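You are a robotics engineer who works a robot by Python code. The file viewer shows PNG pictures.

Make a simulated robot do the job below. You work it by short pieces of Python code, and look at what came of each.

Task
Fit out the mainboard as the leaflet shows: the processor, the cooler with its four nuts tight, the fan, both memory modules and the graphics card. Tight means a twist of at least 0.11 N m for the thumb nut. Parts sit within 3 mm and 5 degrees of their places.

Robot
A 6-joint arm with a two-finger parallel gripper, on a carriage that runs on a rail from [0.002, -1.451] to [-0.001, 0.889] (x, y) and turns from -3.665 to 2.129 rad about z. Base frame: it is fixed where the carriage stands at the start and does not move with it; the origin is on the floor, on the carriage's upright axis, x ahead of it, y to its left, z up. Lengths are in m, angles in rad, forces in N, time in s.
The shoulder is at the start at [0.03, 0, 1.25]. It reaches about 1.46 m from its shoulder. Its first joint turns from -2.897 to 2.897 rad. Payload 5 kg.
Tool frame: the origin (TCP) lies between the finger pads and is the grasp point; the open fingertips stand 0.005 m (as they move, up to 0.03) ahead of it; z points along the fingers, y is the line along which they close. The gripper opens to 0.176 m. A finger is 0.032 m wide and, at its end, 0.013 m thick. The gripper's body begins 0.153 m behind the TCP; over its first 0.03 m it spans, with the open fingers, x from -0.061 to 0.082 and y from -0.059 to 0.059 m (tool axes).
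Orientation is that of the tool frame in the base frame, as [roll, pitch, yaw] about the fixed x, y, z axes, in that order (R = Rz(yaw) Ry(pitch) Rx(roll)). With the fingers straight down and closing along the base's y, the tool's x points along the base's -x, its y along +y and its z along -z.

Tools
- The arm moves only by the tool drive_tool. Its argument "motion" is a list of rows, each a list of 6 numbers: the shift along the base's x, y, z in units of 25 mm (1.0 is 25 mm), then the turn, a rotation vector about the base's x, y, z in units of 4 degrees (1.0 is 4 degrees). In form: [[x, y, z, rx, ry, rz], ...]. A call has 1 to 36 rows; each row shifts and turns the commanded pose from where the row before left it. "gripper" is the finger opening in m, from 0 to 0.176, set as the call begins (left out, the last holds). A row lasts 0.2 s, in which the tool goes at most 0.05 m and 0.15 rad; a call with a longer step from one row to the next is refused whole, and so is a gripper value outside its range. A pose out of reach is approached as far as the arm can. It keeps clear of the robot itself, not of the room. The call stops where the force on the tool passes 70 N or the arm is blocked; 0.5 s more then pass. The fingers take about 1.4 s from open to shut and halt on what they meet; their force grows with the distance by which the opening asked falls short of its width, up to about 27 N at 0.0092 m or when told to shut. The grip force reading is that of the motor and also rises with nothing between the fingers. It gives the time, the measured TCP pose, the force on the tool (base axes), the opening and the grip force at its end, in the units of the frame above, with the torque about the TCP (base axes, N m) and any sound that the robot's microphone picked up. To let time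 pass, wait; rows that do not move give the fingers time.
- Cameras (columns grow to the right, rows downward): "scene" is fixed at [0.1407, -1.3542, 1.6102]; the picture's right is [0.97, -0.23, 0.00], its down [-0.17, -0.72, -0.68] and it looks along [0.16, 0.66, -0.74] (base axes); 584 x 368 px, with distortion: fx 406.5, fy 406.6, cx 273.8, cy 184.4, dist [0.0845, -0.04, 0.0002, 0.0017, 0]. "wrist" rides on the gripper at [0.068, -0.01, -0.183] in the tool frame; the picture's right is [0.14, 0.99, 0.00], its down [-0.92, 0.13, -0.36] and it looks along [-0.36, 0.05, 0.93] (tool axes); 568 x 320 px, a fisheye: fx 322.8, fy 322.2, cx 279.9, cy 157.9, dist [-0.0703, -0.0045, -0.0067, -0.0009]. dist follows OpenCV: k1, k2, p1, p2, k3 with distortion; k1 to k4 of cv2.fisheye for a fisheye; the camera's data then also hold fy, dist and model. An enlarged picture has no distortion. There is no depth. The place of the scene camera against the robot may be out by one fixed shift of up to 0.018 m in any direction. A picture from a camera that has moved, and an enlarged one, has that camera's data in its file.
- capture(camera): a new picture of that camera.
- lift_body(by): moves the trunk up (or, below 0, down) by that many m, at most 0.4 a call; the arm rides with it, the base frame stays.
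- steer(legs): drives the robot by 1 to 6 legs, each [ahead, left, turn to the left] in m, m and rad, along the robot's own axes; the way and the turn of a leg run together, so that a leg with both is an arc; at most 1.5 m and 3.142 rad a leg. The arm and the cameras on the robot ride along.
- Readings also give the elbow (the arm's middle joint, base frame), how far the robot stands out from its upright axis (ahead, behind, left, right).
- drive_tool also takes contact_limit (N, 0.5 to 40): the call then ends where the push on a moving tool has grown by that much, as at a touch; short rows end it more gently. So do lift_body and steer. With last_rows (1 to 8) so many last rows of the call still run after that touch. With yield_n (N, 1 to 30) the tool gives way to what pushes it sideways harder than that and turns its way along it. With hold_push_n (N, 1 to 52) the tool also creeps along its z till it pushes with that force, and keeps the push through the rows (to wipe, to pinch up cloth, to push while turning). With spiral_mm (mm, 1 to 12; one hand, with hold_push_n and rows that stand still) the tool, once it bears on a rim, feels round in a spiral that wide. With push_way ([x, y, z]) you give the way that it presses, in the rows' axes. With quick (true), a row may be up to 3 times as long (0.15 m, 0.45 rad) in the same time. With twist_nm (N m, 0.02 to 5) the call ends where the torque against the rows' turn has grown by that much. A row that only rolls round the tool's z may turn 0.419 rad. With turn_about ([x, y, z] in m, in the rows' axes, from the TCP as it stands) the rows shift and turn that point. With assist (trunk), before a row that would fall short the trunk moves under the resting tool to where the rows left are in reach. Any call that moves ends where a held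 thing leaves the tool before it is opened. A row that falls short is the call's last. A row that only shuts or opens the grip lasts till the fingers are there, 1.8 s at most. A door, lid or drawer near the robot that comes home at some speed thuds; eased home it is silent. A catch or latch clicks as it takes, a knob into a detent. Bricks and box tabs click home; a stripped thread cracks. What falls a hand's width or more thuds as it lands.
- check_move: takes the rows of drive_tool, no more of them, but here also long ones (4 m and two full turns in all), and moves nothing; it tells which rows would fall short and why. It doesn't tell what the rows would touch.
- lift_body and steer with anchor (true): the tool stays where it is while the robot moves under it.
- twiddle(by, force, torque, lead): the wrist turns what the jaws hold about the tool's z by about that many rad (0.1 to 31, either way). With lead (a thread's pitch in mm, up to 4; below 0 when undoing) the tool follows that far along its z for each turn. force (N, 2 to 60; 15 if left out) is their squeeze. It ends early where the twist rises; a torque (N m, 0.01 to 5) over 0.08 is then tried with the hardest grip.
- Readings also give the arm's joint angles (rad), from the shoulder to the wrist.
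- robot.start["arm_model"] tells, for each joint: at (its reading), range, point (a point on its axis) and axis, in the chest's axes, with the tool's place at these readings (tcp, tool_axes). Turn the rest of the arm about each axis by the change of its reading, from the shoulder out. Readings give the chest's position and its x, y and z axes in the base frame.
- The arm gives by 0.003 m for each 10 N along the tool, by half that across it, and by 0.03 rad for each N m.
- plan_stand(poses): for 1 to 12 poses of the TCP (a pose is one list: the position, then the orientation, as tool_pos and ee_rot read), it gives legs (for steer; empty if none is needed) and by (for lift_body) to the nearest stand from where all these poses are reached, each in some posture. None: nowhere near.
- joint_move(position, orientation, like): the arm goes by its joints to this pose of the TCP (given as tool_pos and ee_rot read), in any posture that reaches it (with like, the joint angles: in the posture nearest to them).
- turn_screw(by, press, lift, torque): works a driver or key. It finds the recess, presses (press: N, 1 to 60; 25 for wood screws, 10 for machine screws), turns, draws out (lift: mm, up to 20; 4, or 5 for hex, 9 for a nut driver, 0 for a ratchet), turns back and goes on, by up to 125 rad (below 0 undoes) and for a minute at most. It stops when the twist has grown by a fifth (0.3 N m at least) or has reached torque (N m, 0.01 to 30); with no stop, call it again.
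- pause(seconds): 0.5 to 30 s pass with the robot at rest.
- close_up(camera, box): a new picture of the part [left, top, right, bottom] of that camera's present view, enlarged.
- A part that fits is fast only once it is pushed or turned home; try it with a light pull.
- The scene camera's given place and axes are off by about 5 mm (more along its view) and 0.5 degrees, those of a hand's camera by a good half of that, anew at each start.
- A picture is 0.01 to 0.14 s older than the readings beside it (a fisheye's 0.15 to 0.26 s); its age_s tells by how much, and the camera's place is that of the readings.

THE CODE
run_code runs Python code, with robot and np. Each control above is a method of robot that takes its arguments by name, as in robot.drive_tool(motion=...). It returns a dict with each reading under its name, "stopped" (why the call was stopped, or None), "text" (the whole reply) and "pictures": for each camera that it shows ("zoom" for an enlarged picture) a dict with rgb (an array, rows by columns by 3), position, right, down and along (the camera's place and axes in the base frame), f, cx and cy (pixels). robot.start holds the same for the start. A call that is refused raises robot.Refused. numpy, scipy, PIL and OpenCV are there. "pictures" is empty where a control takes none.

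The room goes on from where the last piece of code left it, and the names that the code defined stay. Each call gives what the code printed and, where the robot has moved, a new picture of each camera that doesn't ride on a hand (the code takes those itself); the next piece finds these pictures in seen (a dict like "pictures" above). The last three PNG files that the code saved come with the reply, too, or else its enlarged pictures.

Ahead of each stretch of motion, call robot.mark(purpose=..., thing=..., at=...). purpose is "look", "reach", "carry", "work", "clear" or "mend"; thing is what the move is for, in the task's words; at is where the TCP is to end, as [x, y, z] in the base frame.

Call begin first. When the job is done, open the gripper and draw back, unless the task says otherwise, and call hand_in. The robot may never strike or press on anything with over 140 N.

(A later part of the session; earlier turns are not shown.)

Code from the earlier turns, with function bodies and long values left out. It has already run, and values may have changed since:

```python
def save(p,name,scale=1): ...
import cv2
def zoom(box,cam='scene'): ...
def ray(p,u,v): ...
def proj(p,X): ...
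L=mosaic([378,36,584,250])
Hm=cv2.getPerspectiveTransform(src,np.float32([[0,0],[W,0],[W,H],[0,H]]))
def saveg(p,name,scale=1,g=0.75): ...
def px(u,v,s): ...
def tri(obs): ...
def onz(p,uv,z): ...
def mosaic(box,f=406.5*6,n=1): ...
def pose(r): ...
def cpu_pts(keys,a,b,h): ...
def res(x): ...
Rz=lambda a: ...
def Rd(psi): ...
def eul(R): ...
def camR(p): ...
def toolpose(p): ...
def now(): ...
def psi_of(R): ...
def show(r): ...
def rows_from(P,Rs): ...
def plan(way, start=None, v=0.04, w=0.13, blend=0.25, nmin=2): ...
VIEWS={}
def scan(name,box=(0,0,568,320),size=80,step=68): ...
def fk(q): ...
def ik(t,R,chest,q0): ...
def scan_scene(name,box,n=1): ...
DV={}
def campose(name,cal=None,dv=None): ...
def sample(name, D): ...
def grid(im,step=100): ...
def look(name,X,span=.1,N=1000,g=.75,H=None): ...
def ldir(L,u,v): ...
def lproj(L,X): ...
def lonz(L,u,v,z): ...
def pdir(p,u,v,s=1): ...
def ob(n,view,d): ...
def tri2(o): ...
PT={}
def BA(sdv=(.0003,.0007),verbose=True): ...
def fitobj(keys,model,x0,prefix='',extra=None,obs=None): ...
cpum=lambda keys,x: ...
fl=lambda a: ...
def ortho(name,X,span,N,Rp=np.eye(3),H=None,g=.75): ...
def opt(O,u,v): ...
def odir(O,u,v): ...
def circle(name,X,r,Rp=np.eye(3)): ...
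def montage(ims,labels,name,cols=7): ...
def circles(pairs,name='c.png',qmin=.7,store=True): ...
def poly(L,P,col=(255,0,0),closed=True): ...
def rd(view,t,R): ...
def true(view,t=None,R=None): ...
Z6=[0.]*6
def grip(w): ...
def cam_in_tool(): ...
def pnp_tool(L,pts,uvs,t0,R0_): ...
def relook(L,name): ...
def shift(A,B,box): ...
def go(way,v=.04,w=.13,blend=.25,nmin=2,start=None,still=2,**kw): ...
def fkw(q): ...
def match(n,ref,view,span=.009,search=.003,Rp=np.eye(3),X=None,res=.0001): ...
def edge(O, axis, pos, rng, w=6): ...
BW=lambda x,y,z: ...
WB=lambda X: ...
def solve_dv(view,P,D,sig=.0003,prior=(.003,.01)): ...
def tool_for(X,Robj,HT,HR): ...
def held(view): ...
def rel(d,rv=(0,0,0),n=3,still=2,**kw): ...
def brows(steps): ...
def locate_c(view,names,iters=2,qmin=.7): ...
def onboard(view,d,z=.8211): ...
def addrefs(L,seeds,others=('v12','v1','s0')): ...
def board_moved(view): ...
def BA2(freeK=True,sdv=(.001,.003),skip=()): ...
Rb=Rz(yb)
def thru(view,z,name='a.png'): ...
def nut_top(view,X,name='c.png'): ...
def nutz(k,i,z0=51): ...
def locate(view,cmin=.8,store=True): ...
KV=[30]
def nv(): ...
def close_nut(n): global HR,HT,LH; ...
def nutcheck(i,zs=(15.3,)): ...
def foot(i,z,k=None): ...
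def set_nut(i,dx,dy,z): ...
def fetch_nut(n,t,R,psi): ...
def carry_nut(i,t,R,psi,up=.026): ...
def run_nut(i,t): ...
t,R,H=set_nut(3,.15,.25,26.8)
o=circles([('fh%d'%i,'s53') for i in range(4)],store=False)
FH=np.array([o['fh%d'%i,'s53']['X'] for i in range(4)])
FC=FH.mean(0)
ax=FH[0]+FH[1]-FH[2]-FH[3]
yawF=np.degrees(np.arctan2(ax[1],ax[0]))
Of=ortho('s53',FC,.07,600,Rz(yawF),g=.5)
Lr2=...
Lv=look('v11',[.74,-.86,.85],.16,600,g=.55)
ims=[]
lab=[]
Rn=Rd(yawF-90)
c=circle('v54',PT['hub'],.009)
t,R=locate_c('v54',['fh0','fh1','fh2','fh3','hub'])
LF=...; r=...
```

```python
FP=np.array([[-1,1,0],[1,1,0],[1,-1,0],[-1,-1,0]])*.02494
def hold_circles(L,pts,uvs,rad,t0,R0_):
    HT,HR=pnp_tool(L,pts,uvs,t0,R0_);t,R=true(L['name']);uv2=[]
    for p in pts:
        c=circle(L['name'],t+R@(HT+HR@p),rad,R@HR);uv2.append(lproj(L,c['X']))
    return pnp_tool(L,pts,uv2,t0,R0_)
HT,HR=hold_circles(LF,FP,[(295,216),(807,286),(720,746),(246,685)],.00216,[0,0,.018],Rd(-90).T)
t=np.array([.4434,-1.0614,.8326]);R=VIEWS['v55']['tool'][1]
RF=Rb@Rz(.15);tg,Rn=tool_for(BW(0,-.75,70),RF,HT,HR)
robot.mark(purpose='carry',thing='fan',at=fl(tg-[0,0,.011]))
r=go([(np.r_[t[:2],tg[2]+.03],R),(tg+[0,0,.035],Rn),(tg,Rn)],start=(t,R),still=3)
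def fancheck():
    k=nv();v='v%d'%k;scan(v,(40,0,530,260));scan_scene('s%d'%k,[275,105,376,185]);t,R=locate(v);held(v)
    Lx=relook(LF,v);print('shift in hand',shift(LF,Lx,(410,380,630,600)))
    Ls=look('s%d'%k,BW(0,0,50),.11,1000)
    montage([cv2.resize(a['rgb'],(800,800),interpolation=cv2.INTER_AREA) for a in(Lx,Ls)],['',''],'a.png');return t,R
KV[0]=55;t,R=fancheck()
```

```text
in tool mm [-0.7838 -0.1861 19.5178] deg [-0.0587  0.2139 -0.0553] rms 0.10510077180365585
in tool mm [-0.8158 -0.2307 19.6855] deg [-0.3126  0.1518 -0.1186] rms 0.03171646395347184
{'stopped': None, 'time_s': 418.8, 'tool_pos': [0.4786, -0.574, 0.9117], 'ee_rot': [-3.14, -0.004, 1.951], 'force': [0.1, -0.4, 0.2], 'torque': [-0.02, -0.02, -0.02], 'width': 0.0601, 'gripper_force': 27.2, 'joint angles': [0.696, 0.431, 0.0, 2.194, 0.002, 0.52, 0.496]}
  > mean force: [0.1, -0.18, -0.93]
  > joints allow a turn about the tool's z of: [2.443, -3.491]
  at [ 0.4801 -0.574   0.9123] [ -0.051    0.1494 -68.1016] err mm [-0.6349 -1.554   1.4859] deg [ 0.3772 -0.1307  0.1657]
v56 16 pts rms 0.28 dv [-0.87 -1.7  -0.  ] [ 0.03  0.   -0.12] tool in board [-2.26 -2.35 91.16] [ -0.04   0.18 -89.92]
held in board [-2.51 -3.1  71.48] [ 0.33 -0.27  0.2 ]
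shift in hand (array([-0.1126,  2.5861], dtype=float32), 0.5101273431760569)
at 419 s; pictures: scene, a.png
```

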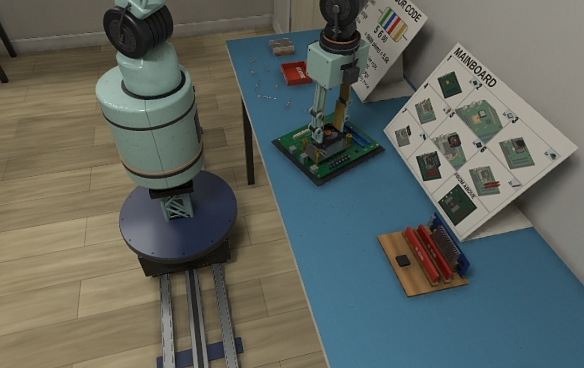

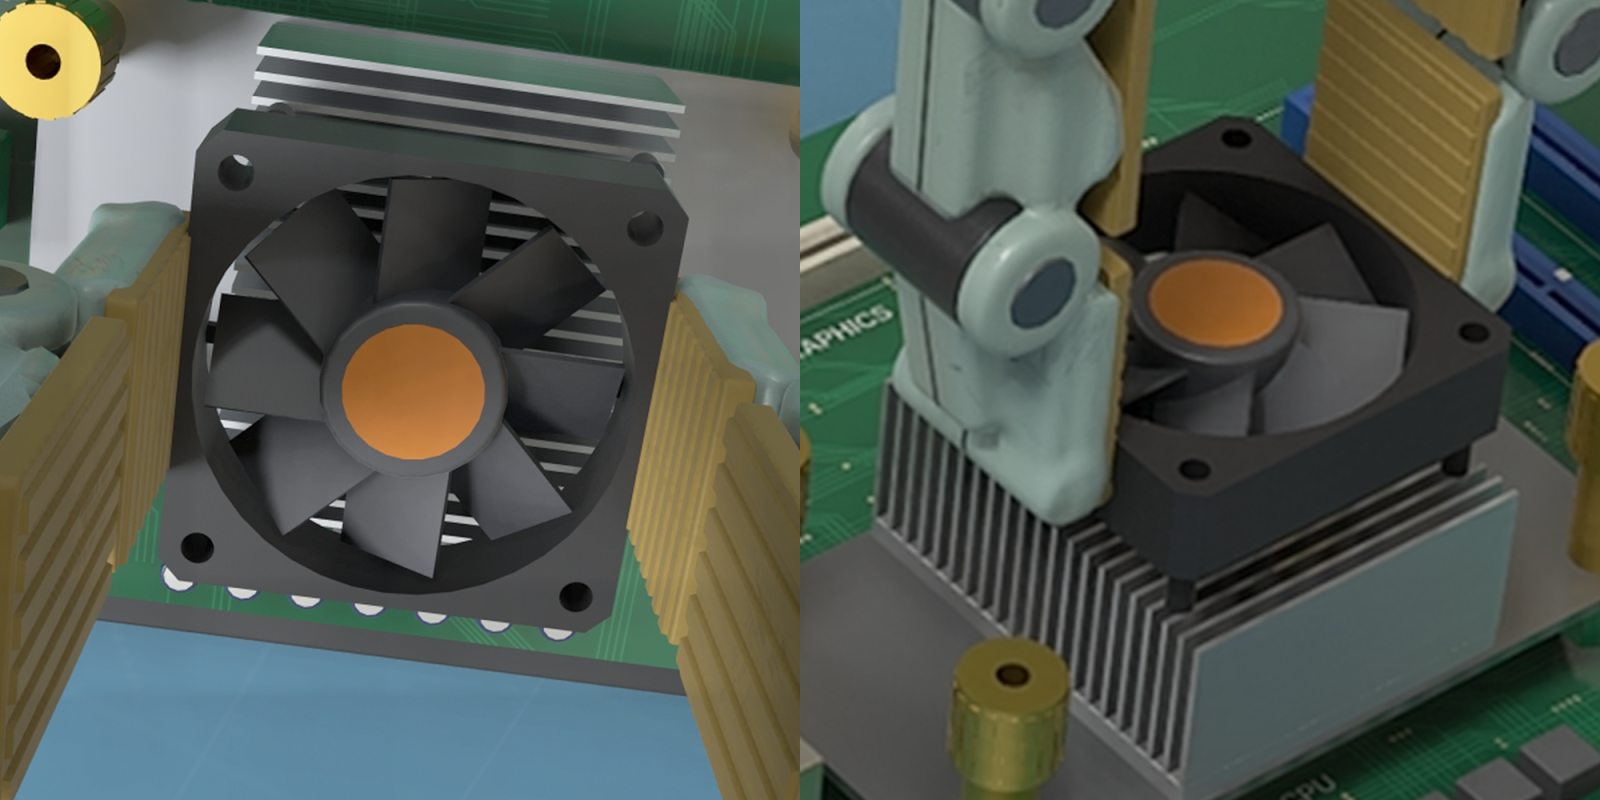

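```python
Lx=relook(LF,'v56')
HT,HR=hold_circles(Lx,FP,[(295,216),(807,286),(720,746),(246,685)],.00216,[0,0,.018],Rd(-90).T)
t,R=true('v56');Ls=look('s56',BW(0,0,50),.11,1000);Xs=[]
for i,uv in [(1,(1237-800,138)),(2,(1474-800,332)),(3,(1194-800,470))]:
    X0=t+R@(HT+HR@FP[i]);a=circle('v56',X0,.00216);b=circle('s56',lonz(Ls,uv[0]*1.25,uv[1]*1.25,X0[2]),.00216)
    X,e=tri2({'v56':a['d'],'s56':b['d']});print(WB(X0),WB(X),e,a['q'],b['q']);Xs.append(X-X0)
HT=HT+R.T@np.mean(Xs,0);print(HT*1e3);held('v56')
H=WB(t+R@HT);d=np.array([0,-.75,67.5])-H;d[:2]*=.85
r=robot.drive_tool(motion=brows([d*[.6,.6,.5],d*[.4,.4,.5]])+[Z6]*4);show(r)
t,R=fancheck()
```

```text
in tool mm [-0.7838 -0.1861 19.5178] deg [-0.0587  0.2139 -0.0553] rms 0.10510077180365585
in tool mm [-0.8298 -0.2282 19.7343] deg [-0.3001  0.0943 -0.1136] rms 0.046918602640407724
[22.3498 21.9053 71.6602] [22.3721 21.8775 71.5242] [0.0026 0.0086] 0.9166666666666666 0.7222222222222222
[ 22.5202 -27.9738  71.4225] [ 22.517  -28.0082  71.3363] [0.012  0.0401] 1.0 0.9027777777777778
[-27.359  -28.1431  71.1953] [-27.3578 -28.162   71.1523] [0.0021 0.007 ] 1.0 0.9583333333333334
[-0.8572 -0.2214 19.8226]
held in board [-2.5  -3.15 71.34] [ 0.27 -0.26  0.19]
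{'stopped': None, 'time_s': 420.1, 'tool_pos': [0.4817, -0.5707, 0.909], 'ee_rot': [-3.14, -0.004, 1.951], 'force': [0.3, 0.5, 0.1], 'torque': [0.02, 0.0, 0.01], 'width': 0.0601, 'gripper_force': 26.7, 'joint angles': [0.689, 0.438, 0.0, 2.196, 0.002, 0.511, 0.503]}
  > mean force: [0.18, 0.0, -0.83]
  > joints allow a turn about the tool's z of: [2.443, -3.491]
v57 16 pts rms 0.41 dv [-0.82 -2.15  0.53] [0.02 0.13 0.01] tool in board [ 1.59 -0.84 87.02] [ -0.07   0.3  -89.91]
held in board [ 1.35 -1.59 67.19] [ 0.4  -0.24  0.2 ]
shift in hand (array([-0.2558,  2.8763], dtype=float32), 0.4986500381809626)
at 420 s; pictures: scene, a.png
```

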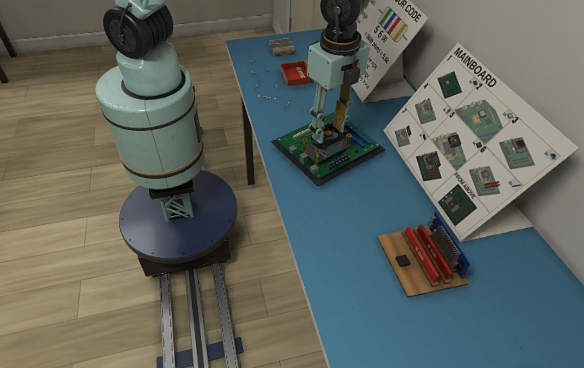

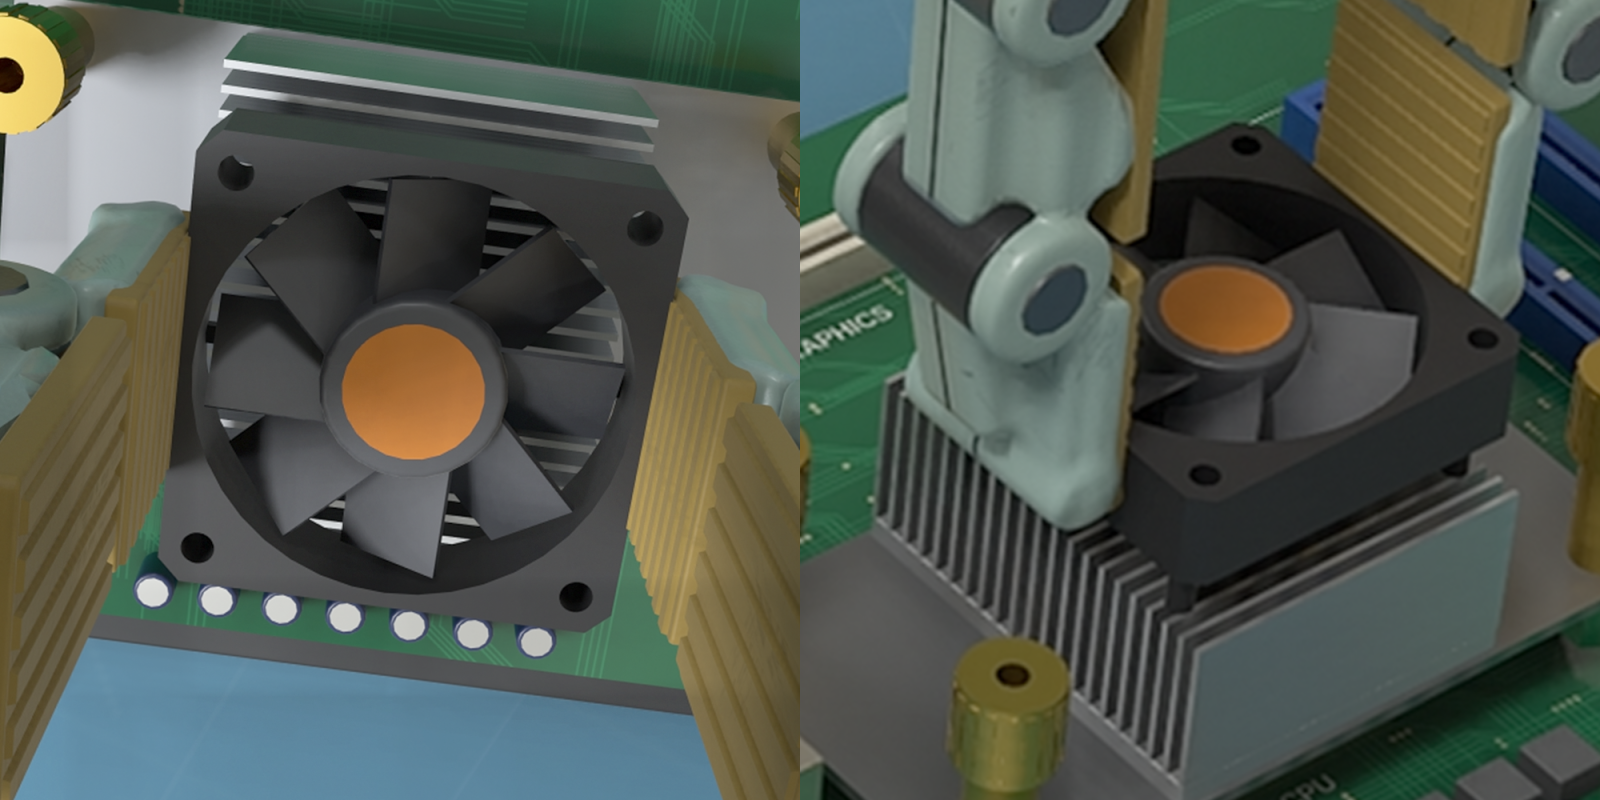

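```python
r=robot.drive_tool(motion=brows([(-.95,.6,-.4)])+[Z6]*3);show(r)
t,R=fancheck()
```

```text
{'stopped': None, 'time_s': 421.0, 'tool_pos': [0.4814, -0.57, 0.9078], 'ee_rot': [-3.14, -0.004, 1.951], 'force': [-0.5, 0.3, -0.1], 'torque': [0.01, 0.01, -0.01], 'width': 0.0601, 'gripper_force': 26.5, 'joint angles': [0.689, 0.436, 0.0, 2.197, 0.002, 0.51, 0.501]}
  > mean force: [-0.38, 0.35, -0.17]
  > joints allow a turn about the tool's z of: [2.443, -3.491]
v58 16 pts rms 0.33 dv [-1.28 -3.24  1.39] [-0.02 -0.02 -0.03] tool in board [ 0.72 -0.29 86.92] [ -0.02   0.25 -89.91]
held in board [ 0.49 -1.06 67.09] [ 0.35 -0.28  0.2 ]
shift in hand (array([-0.6114,  2.483 ], dtype=float32), 0.48500218958240077)
at 421 s; pictures: scene, a.png
```

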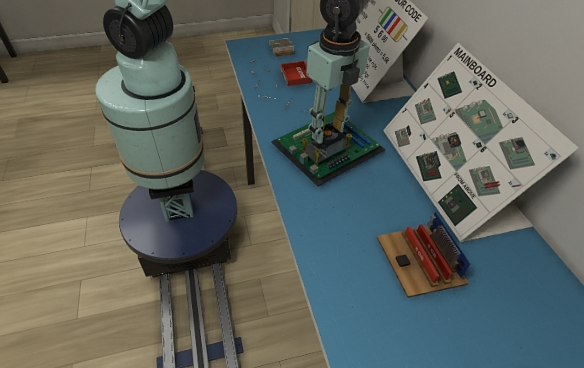

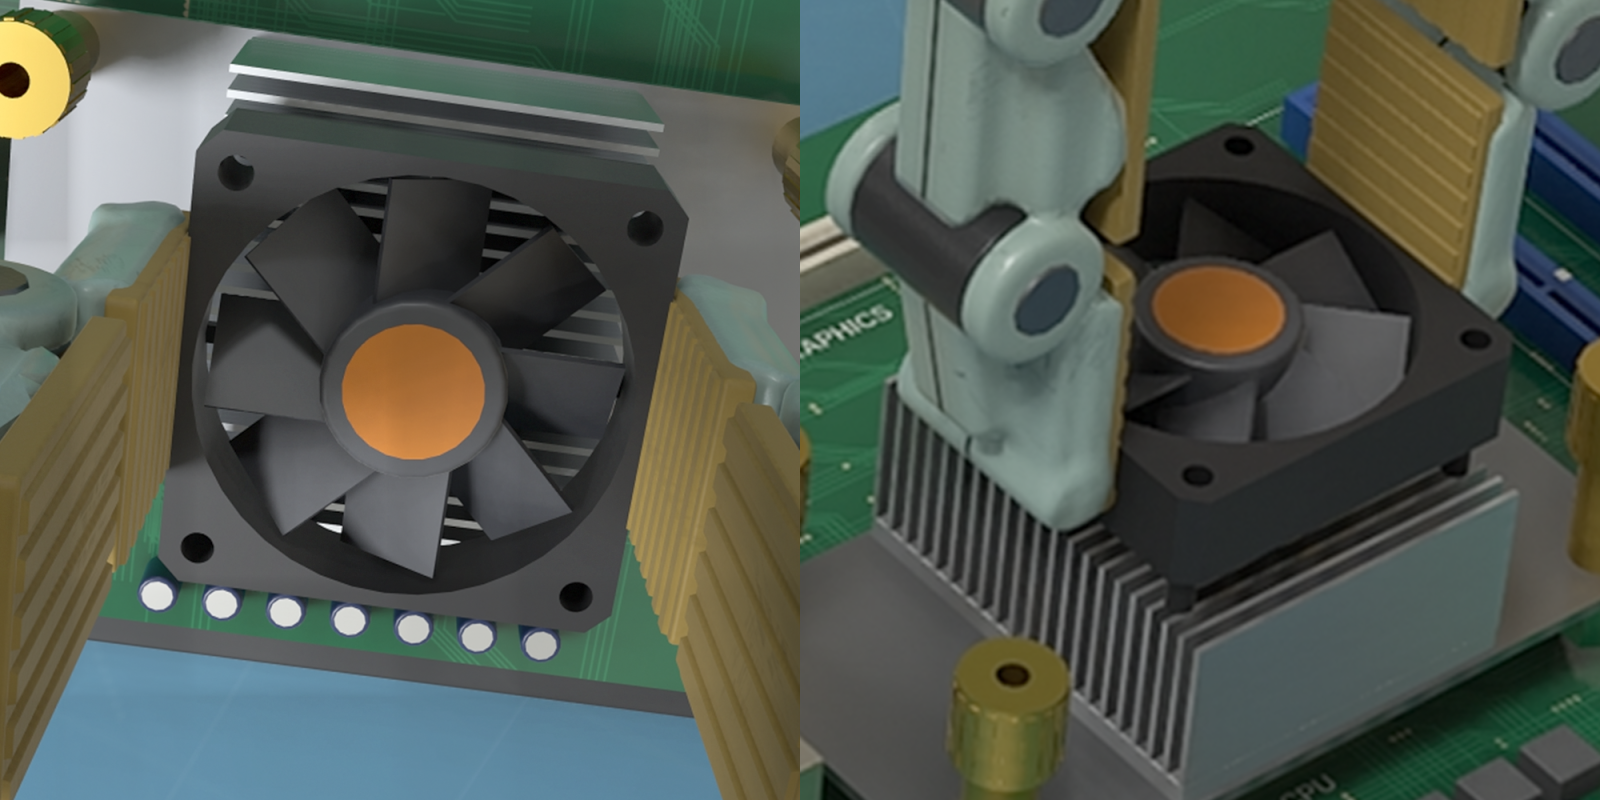

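```python
r=robot.drive_tool(motion=brows([(-.2,.1,-1.)]+[(0,0,-1.)]*10),contact_limit=8);show(r)
r=robot.pause(seconds=.5);print(r['mean force'])
t,R=fancheck()
```

```text
{'stopped': "stopped in row 9: the force on the tool changed by as much as was asked; the commanded pose now lies on the row's line, as far along as the tool got", 'time_s': 423.4, 'tool_pos': [0.4795, -0.5703, 0.8993], 'ee_rot': [-3.139, 0.0, 1.951], 'force': [-1.5, 1.0, -3.1], 'torque': [-0.12, 0.01, -0.01], 'width': 0.0601, 'gripper_force': 26.5, 'joint angles': [0.689, 0.449, 0.0, 2.204, -0.003, 0.49, 0.508]}
  > joints allow a turn about the tool's z of: [2.443, -3.491]
  > heard: snap
  > stopped in row 9: the force on the tool changed by as much as was asked; the commanded pose now lies on the row's line, as far along as the tool got
[-0.42, 0.36, -2.88]
v59 15 pts rms 0.31 dv [-0.43 -1.97  0.2 ] [-0.01  0.01 -0.05] tool in board [ 0.49 -0.05 78.76] [ -0.11   0.06 -89.95]
held in board [ 0.23 -0.88 58.93] [ 0.16 -0.19  0.17]
shift in hand (array([-0.1909,  2.4244], dtype=float32), 0.5031106446419698)
at 424 s; pictures: scene, a.png
```

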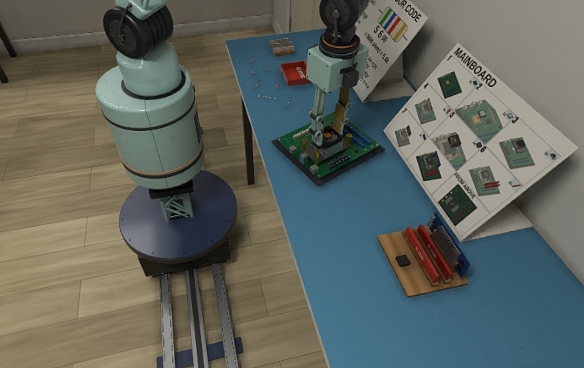

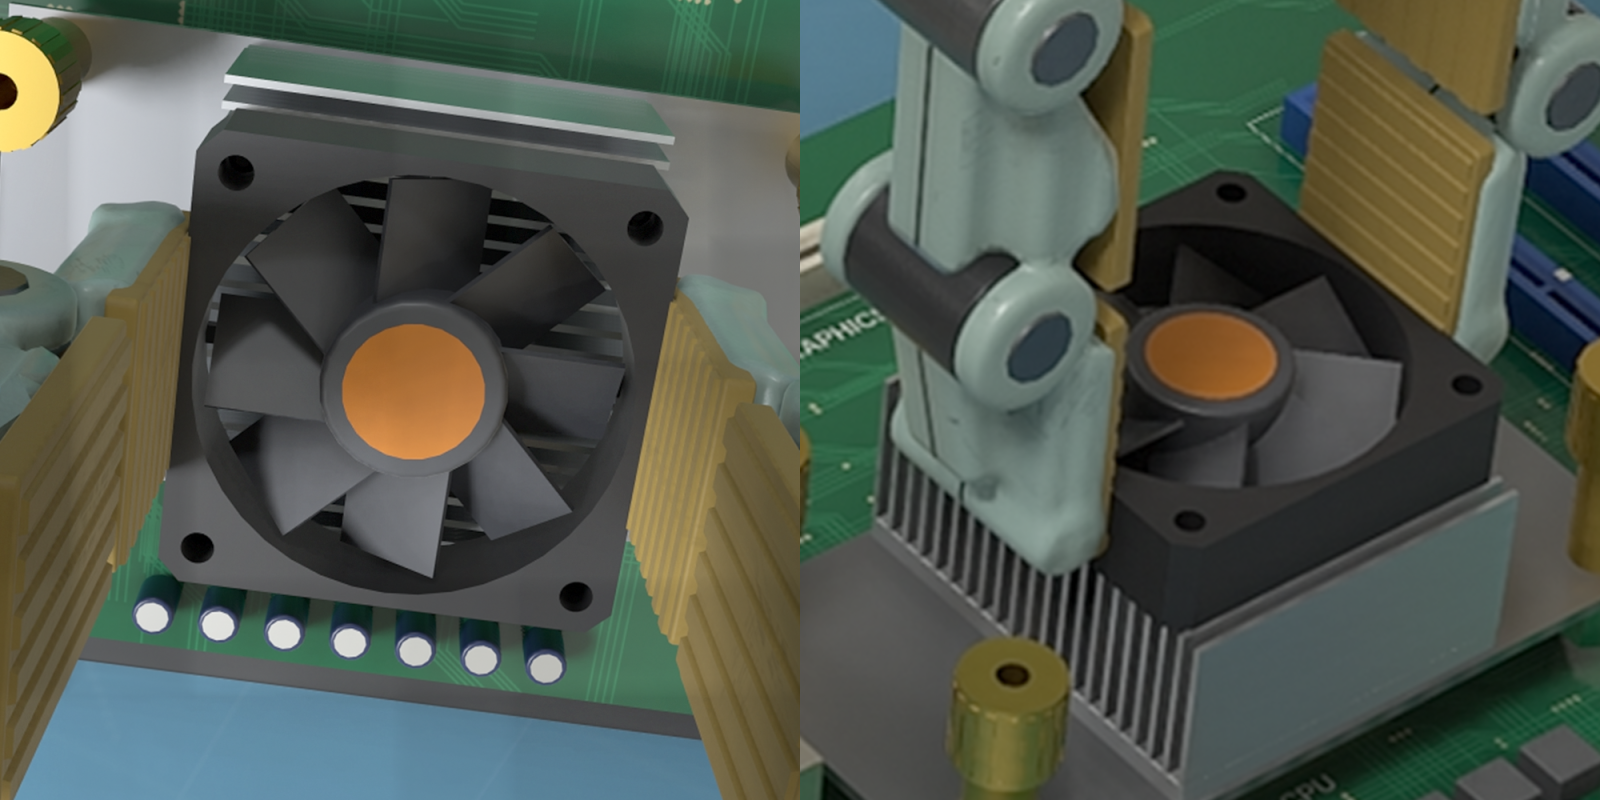

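```python
scan_scene('s60',[370,205,480,305])
A=look('s60',[.615,-.95,.835],.17,1300);save(A,'a.png')
B=look('v11',[.615,-.95,.835],.19,1300);save(B,'b.png')
C=look('v54',[.615,-.95,.835],.2,1300);save(C,'c.png')
```

```text
at 424 s; pictures: a.png, b.png, c.png
```

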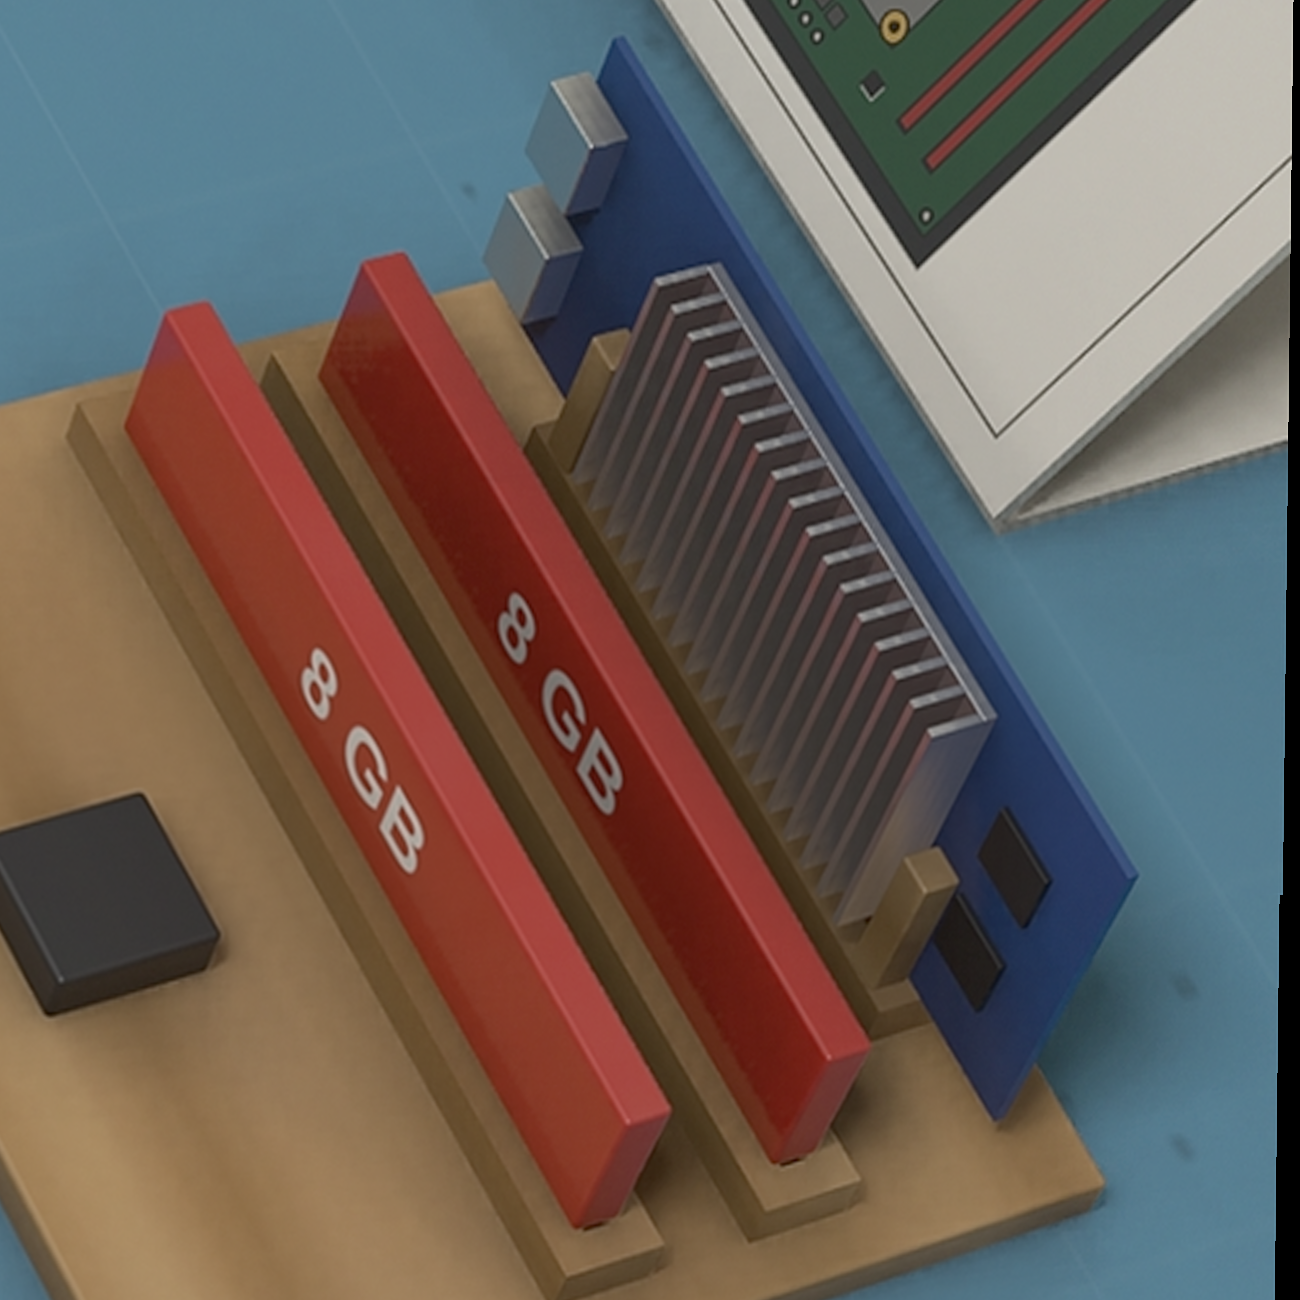

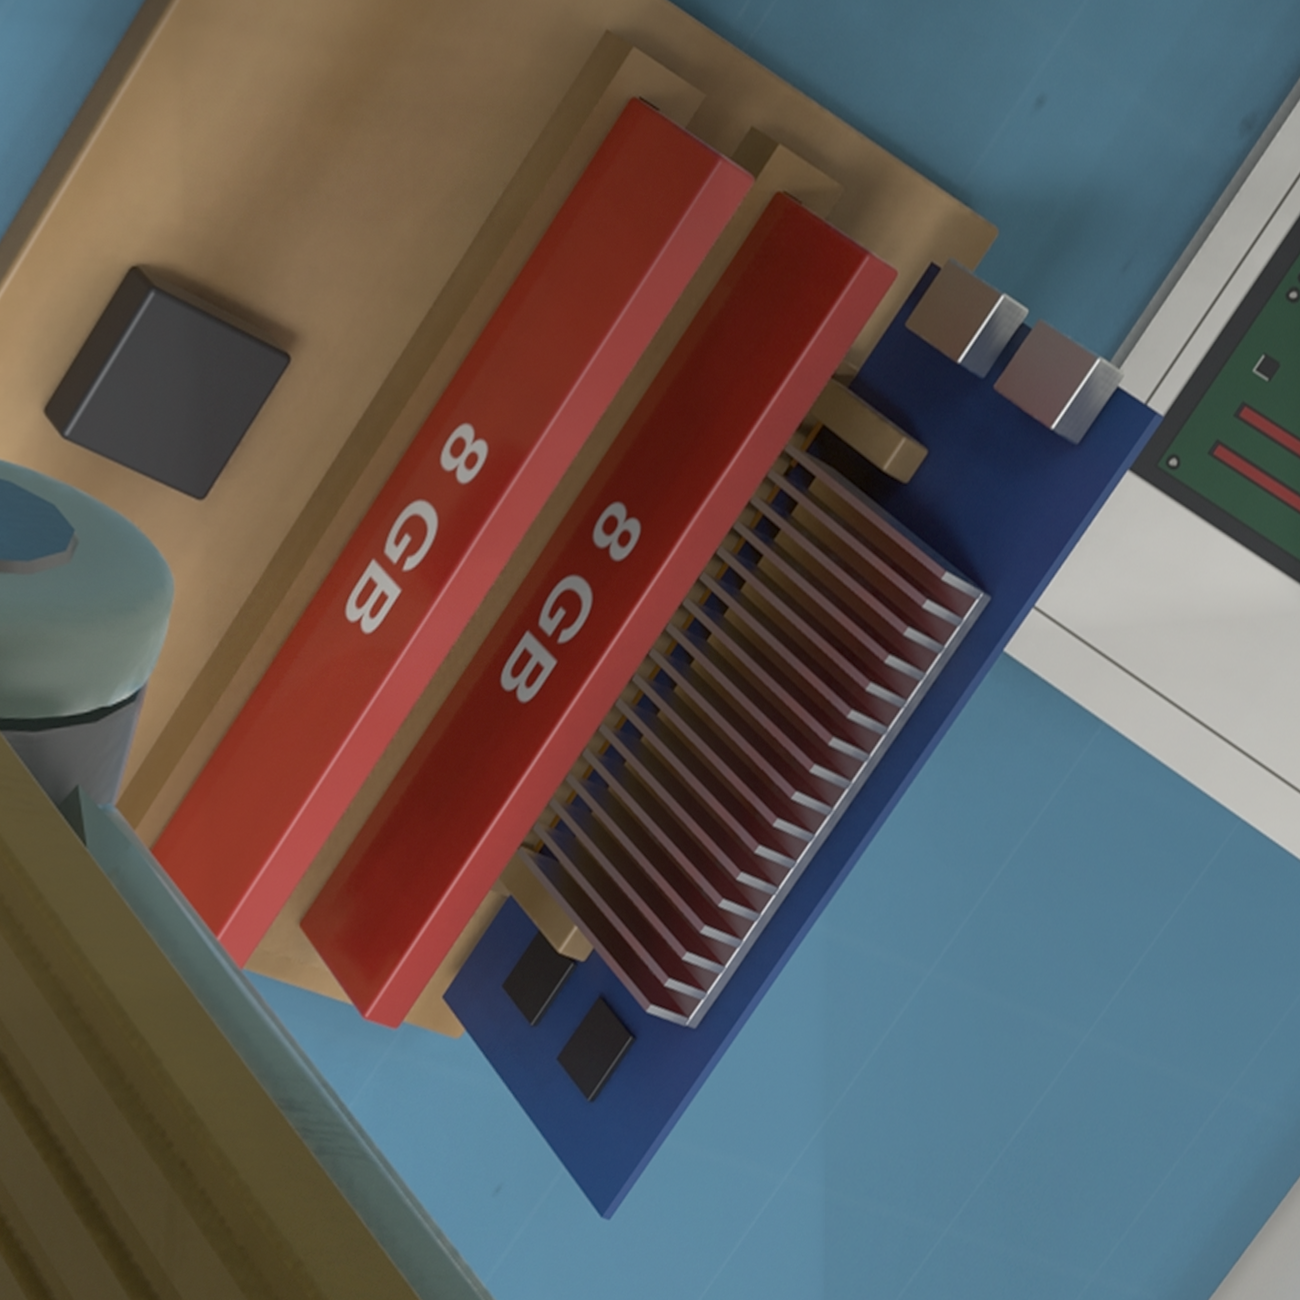

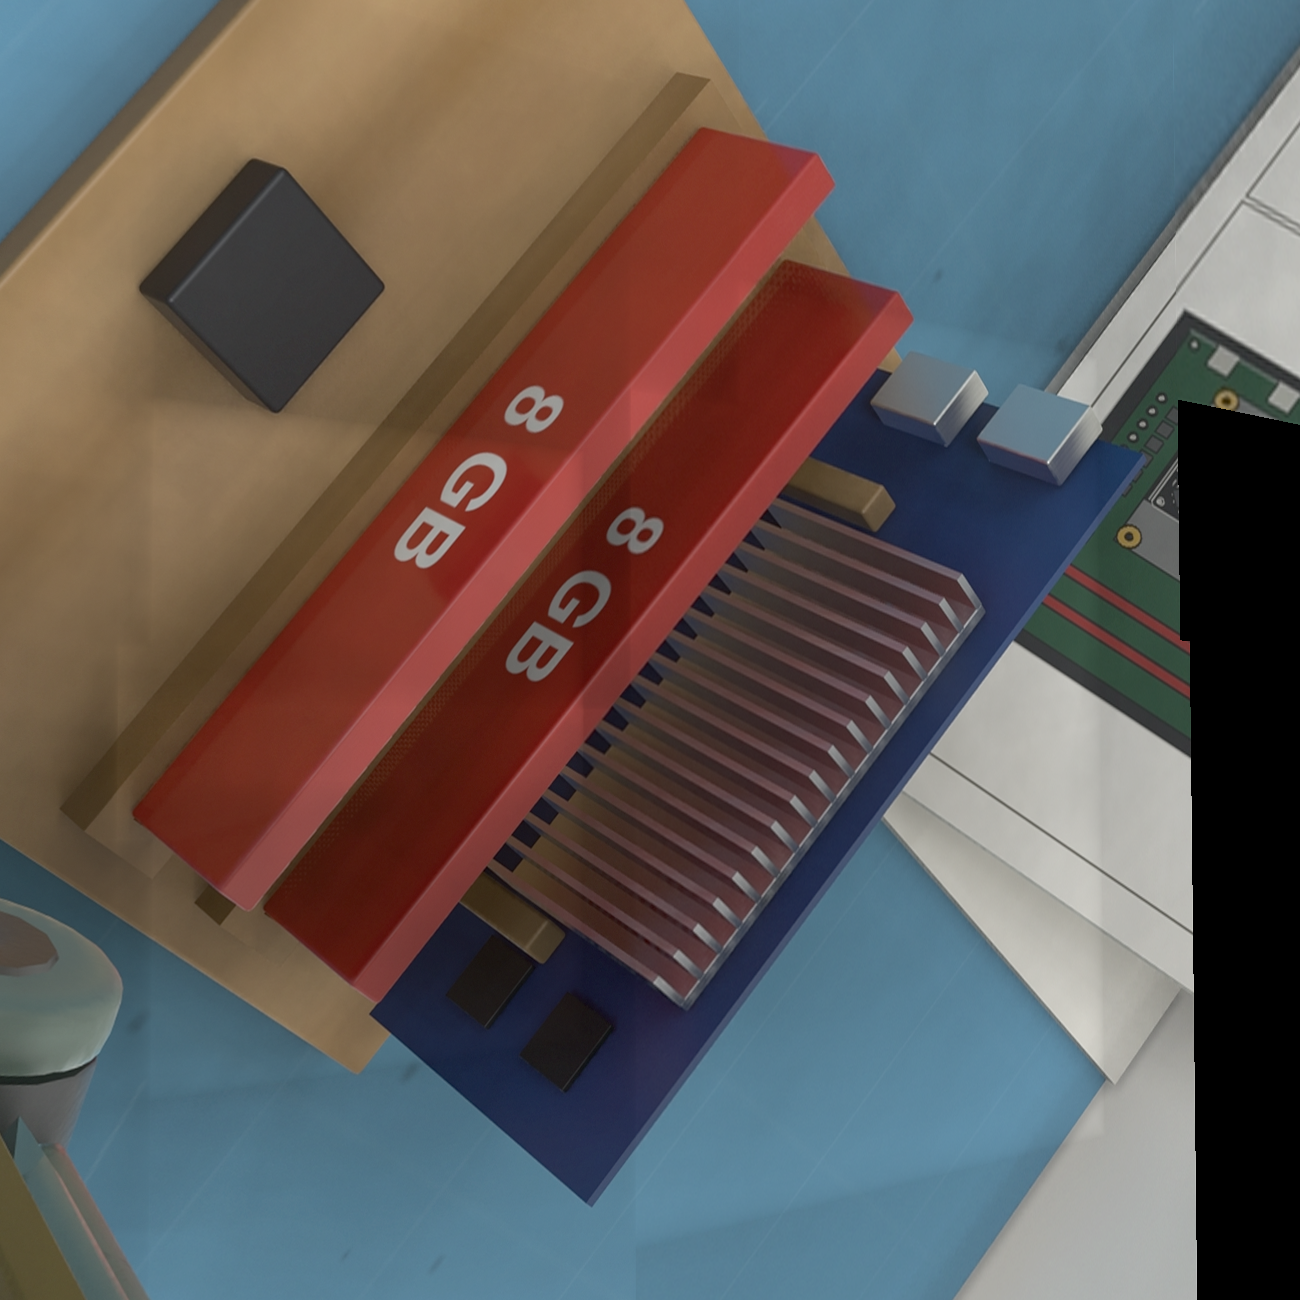

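```python
G={}
for n,a,b,c in [('r0nw',(165,313),(724,157),(819,153)),('r0ne',(209,302),(754,177),(835,183)),('r0sw',(628,1123),None,(229,889)),('r0se',(671,1111),(243,968),(250,911)),('r0nwb',(123,428),(632,96),(700,127)),('r0swb',(577,1229),None,(131,815)),
  ('r1nw',(362,261),(869,252),(900,292)),('r1ne',(405,251),(897,270),(914,320)),('r1sw',(830,1061),(369,1019),(358,982)),('r1se',(870,1049),(397,1028),(378,1003)),('r1swb',(776,1164),(300,923),(264,912)),
  ('gnt',(615,38),(1153,411),(1141,453)),('gst',(1130,877),(603,1217),(588,1202)),('gse',(1139,875),(609,1219),(593,1207)),('gsb',(997,1122),(443,997),(370,1014)),('hsn',(720,264),(990,597),(986,610)),('hss',(996,718),(696,1026),(688,1008)),('hsf',(931,738),(647,1013),(653,984)),('post',(921,889),(561,950),(528,948))]:
    o={L_['name']:ldir(L_,*uv) for L_,uv in((A,a),(B,b),(C,c)) if uv}
    G[n],e=tri2(o);print(n,G[n],e.round(2))
ims=[]
for v in('v12','v17','v1','s0'):
    O=ortho(v,BW(107,16,8),.16,1600,Rb@Rz(90),H=420,g=.6);ims.append(grid(O['rgb']))
montage(ims,['v12','v17','v1','s0'],'a.png',1)
ims=[]
for v in('v50','v35','v1','s0'):
    O=ortho(v,BW(5,94,11),.11,1100,Rb,H=200,g=.8);ims.append(grid(O['rgb']))
montage(ims,['v50','v35','v1','s0'],'b.png',1)
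```

```text
r0nw [ 0.5733 -0.8845  0.8411] [0.48 0.12 0.17]
r0ne [ 0.5795 -0.8845  0.8408] [0.51 0.07 0.22]
r0sw [ 0.5747 -1.016   0.8407] [0.77 0.23]
r0se [ 0.5814 -1.0164  0.8391] [0.58 0.27 0.4 ]
r0nwb [ 0.5733 -0.8847  0.8154] [0.06 0.01 0.02]
r0swb [ 0.5738 -1.017   0.8158] [0.18 0.05]
r1nw [ 0.6029 -0.8845  0.8413] [0.33 0.13 0.14]
r1ne [ 0.6096 -0.8845  0.8408] [0.39 0.27 0.18]
r1sw [ 0.6039 -1.0163  0.8412] [0.8  0.26 0.39]
r1se [ 0.6099 -1.0167  0.8408] [0.34 0.06 0.15]
r1swb [ 0.6042 -1.0168  0.8153] [0.2  0.45 0.44]
gnt [ 0.6339 -0.881   0.8732] [0.72 0.2  0.18]
gst [ 0.6349 -1.0202  0.8733] [0.3  0.18 0.19]
gse [ 0.6362 -1.0203  0.8734] [0.29 0.26 0.26]
gsb [ 0.6362 -1.0204  0.8152] [0.3 0.2 0.2]
hsn [ 0.634  -0.9148  0.8675] [0.54 0.1  0.24]
hss [ 0.6346 -0.99    0.8671] [0.48 0.11 0.25]
hsf [ 0.6245 -0.9906  0.8674] [0.21 0.05 0.05]
post [ 0.6295 -0.9968  0.8395] [0.25 0.11 0.16]
at 424 s; pictures: a.png, b.png
```

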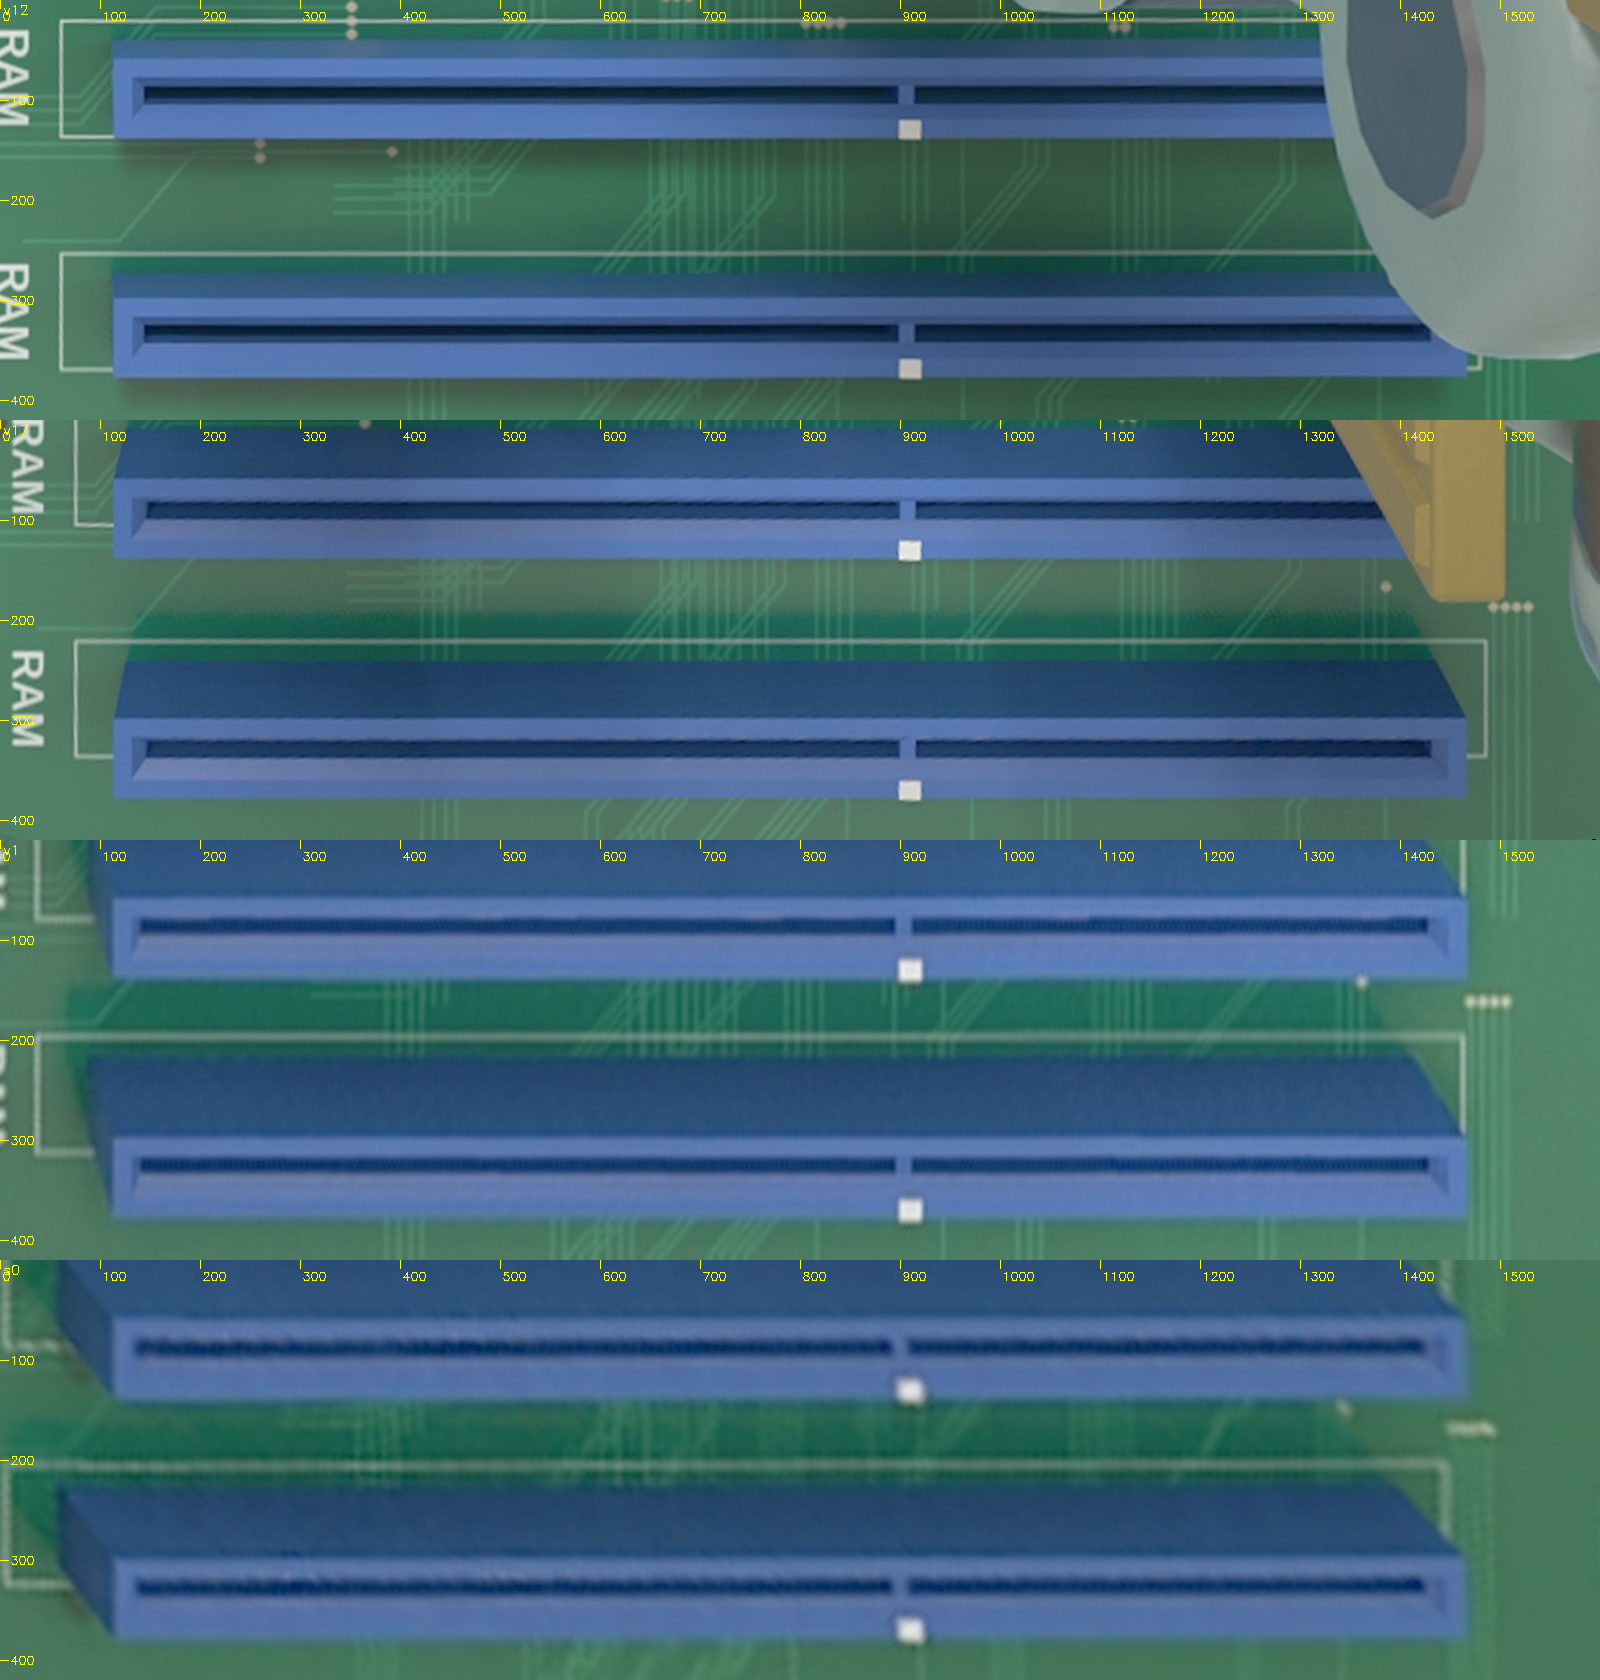

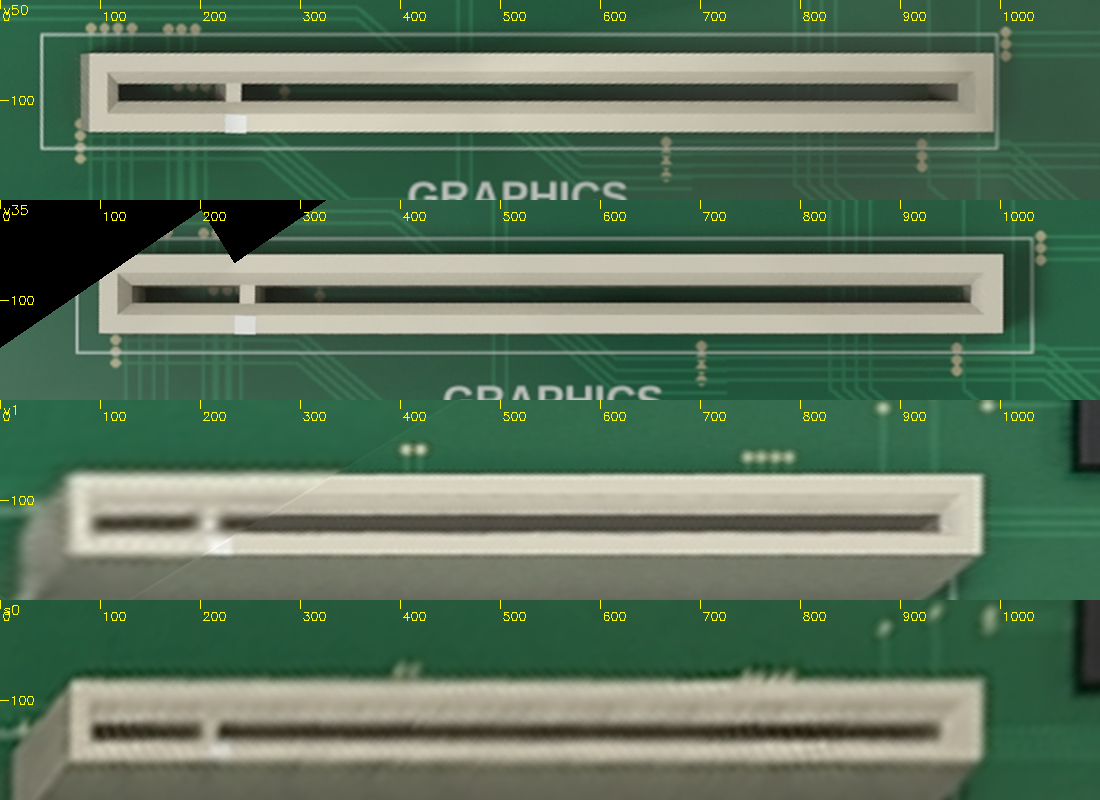

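```python
t,R=true('v59')
robot.mark(purpose='clear',thing='fan',at=fl(t+[0,0,.03]))
r=robot.drive_tool(motion=[Z6]*2+brows([(0,0,10),(0,-2,18)]),gripper=.072);show(r)
t=t+Rb@[0,-.002,.0285]
RC=[np.array([.5768,-.9506,.841]),np.array([.6066,-.9505,.841])];yawR=.35;Rn=Rd(yawR-90)
robot.mark(purpose='reach',thing='memory module',at=fl(RC[0]+[0,0,.014]))
r=go([(t+[0,-.03,.012],R),(RC[0]+[0,0,.095],Rn),(RC[0]+[0,0,.042],Rn)],start=(t,R),gripper=.016,still=3)
KV[0]=60;k=nv();v='v%d'%k;scan(v,(130,0,470,260));scan_scene('s%d'%k,[370,205,480,305]);DV[v]=np.zeros(6)
Lw=look(v,RC[0]+[.015,.02,0],.16,1200);save(Lw,'a.png')
save(look('s%d'%k,[.615,-.95,.835],.17,900),'b.png')
```

```text
{'stopped': None, 'time_s': 425.6, 'tool_pos': [0.481, -0.5714, 0.9287], 'ee_rot': [-3.139, 0.002, 1.951], 'force': [0.2, 0.0, -0.8], 'torque': [0.08, 0.02, 0.0], 'width': 0.072, 'gripper_force': 0.0, 'joint angles': [0.688, 0.408, 0.0, 2.183, -0.003, 0.55, 0.508]}
  > joints allow a turn about the tool's z of: [2.443, -3.491]
{'stopped': None, 'time_s': 428.9, 'tool_pos': [0.5764, -0.9492, 0.8811], 'ee_rot': [-3.142, 0.001, 1.579], 'force': [0.5, 0.1, -0.3], 'torque': [-0.02, 0.01, 0.01], 'width': 0.0159, 'gripper_force': 0.0, 'joint angles': [0.941, 0.852, 0.0, 1.346, 0.0, 0.944, 0.625]}
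  > mean force: [0.09, -0.13, -0.56]
  > joints allow a turn about the tool's z of: [2.269, -3.491]
  at [ 0.5788 -0.9483  0.8817] [  0.0475  -0.0368 -89.571 ] err mm [ 1.9603  2.2617 -1.3479] deg [-0.0365 -0.0478  0.079 ]
at 429 s; pictures: scene, a.png, b.png
```

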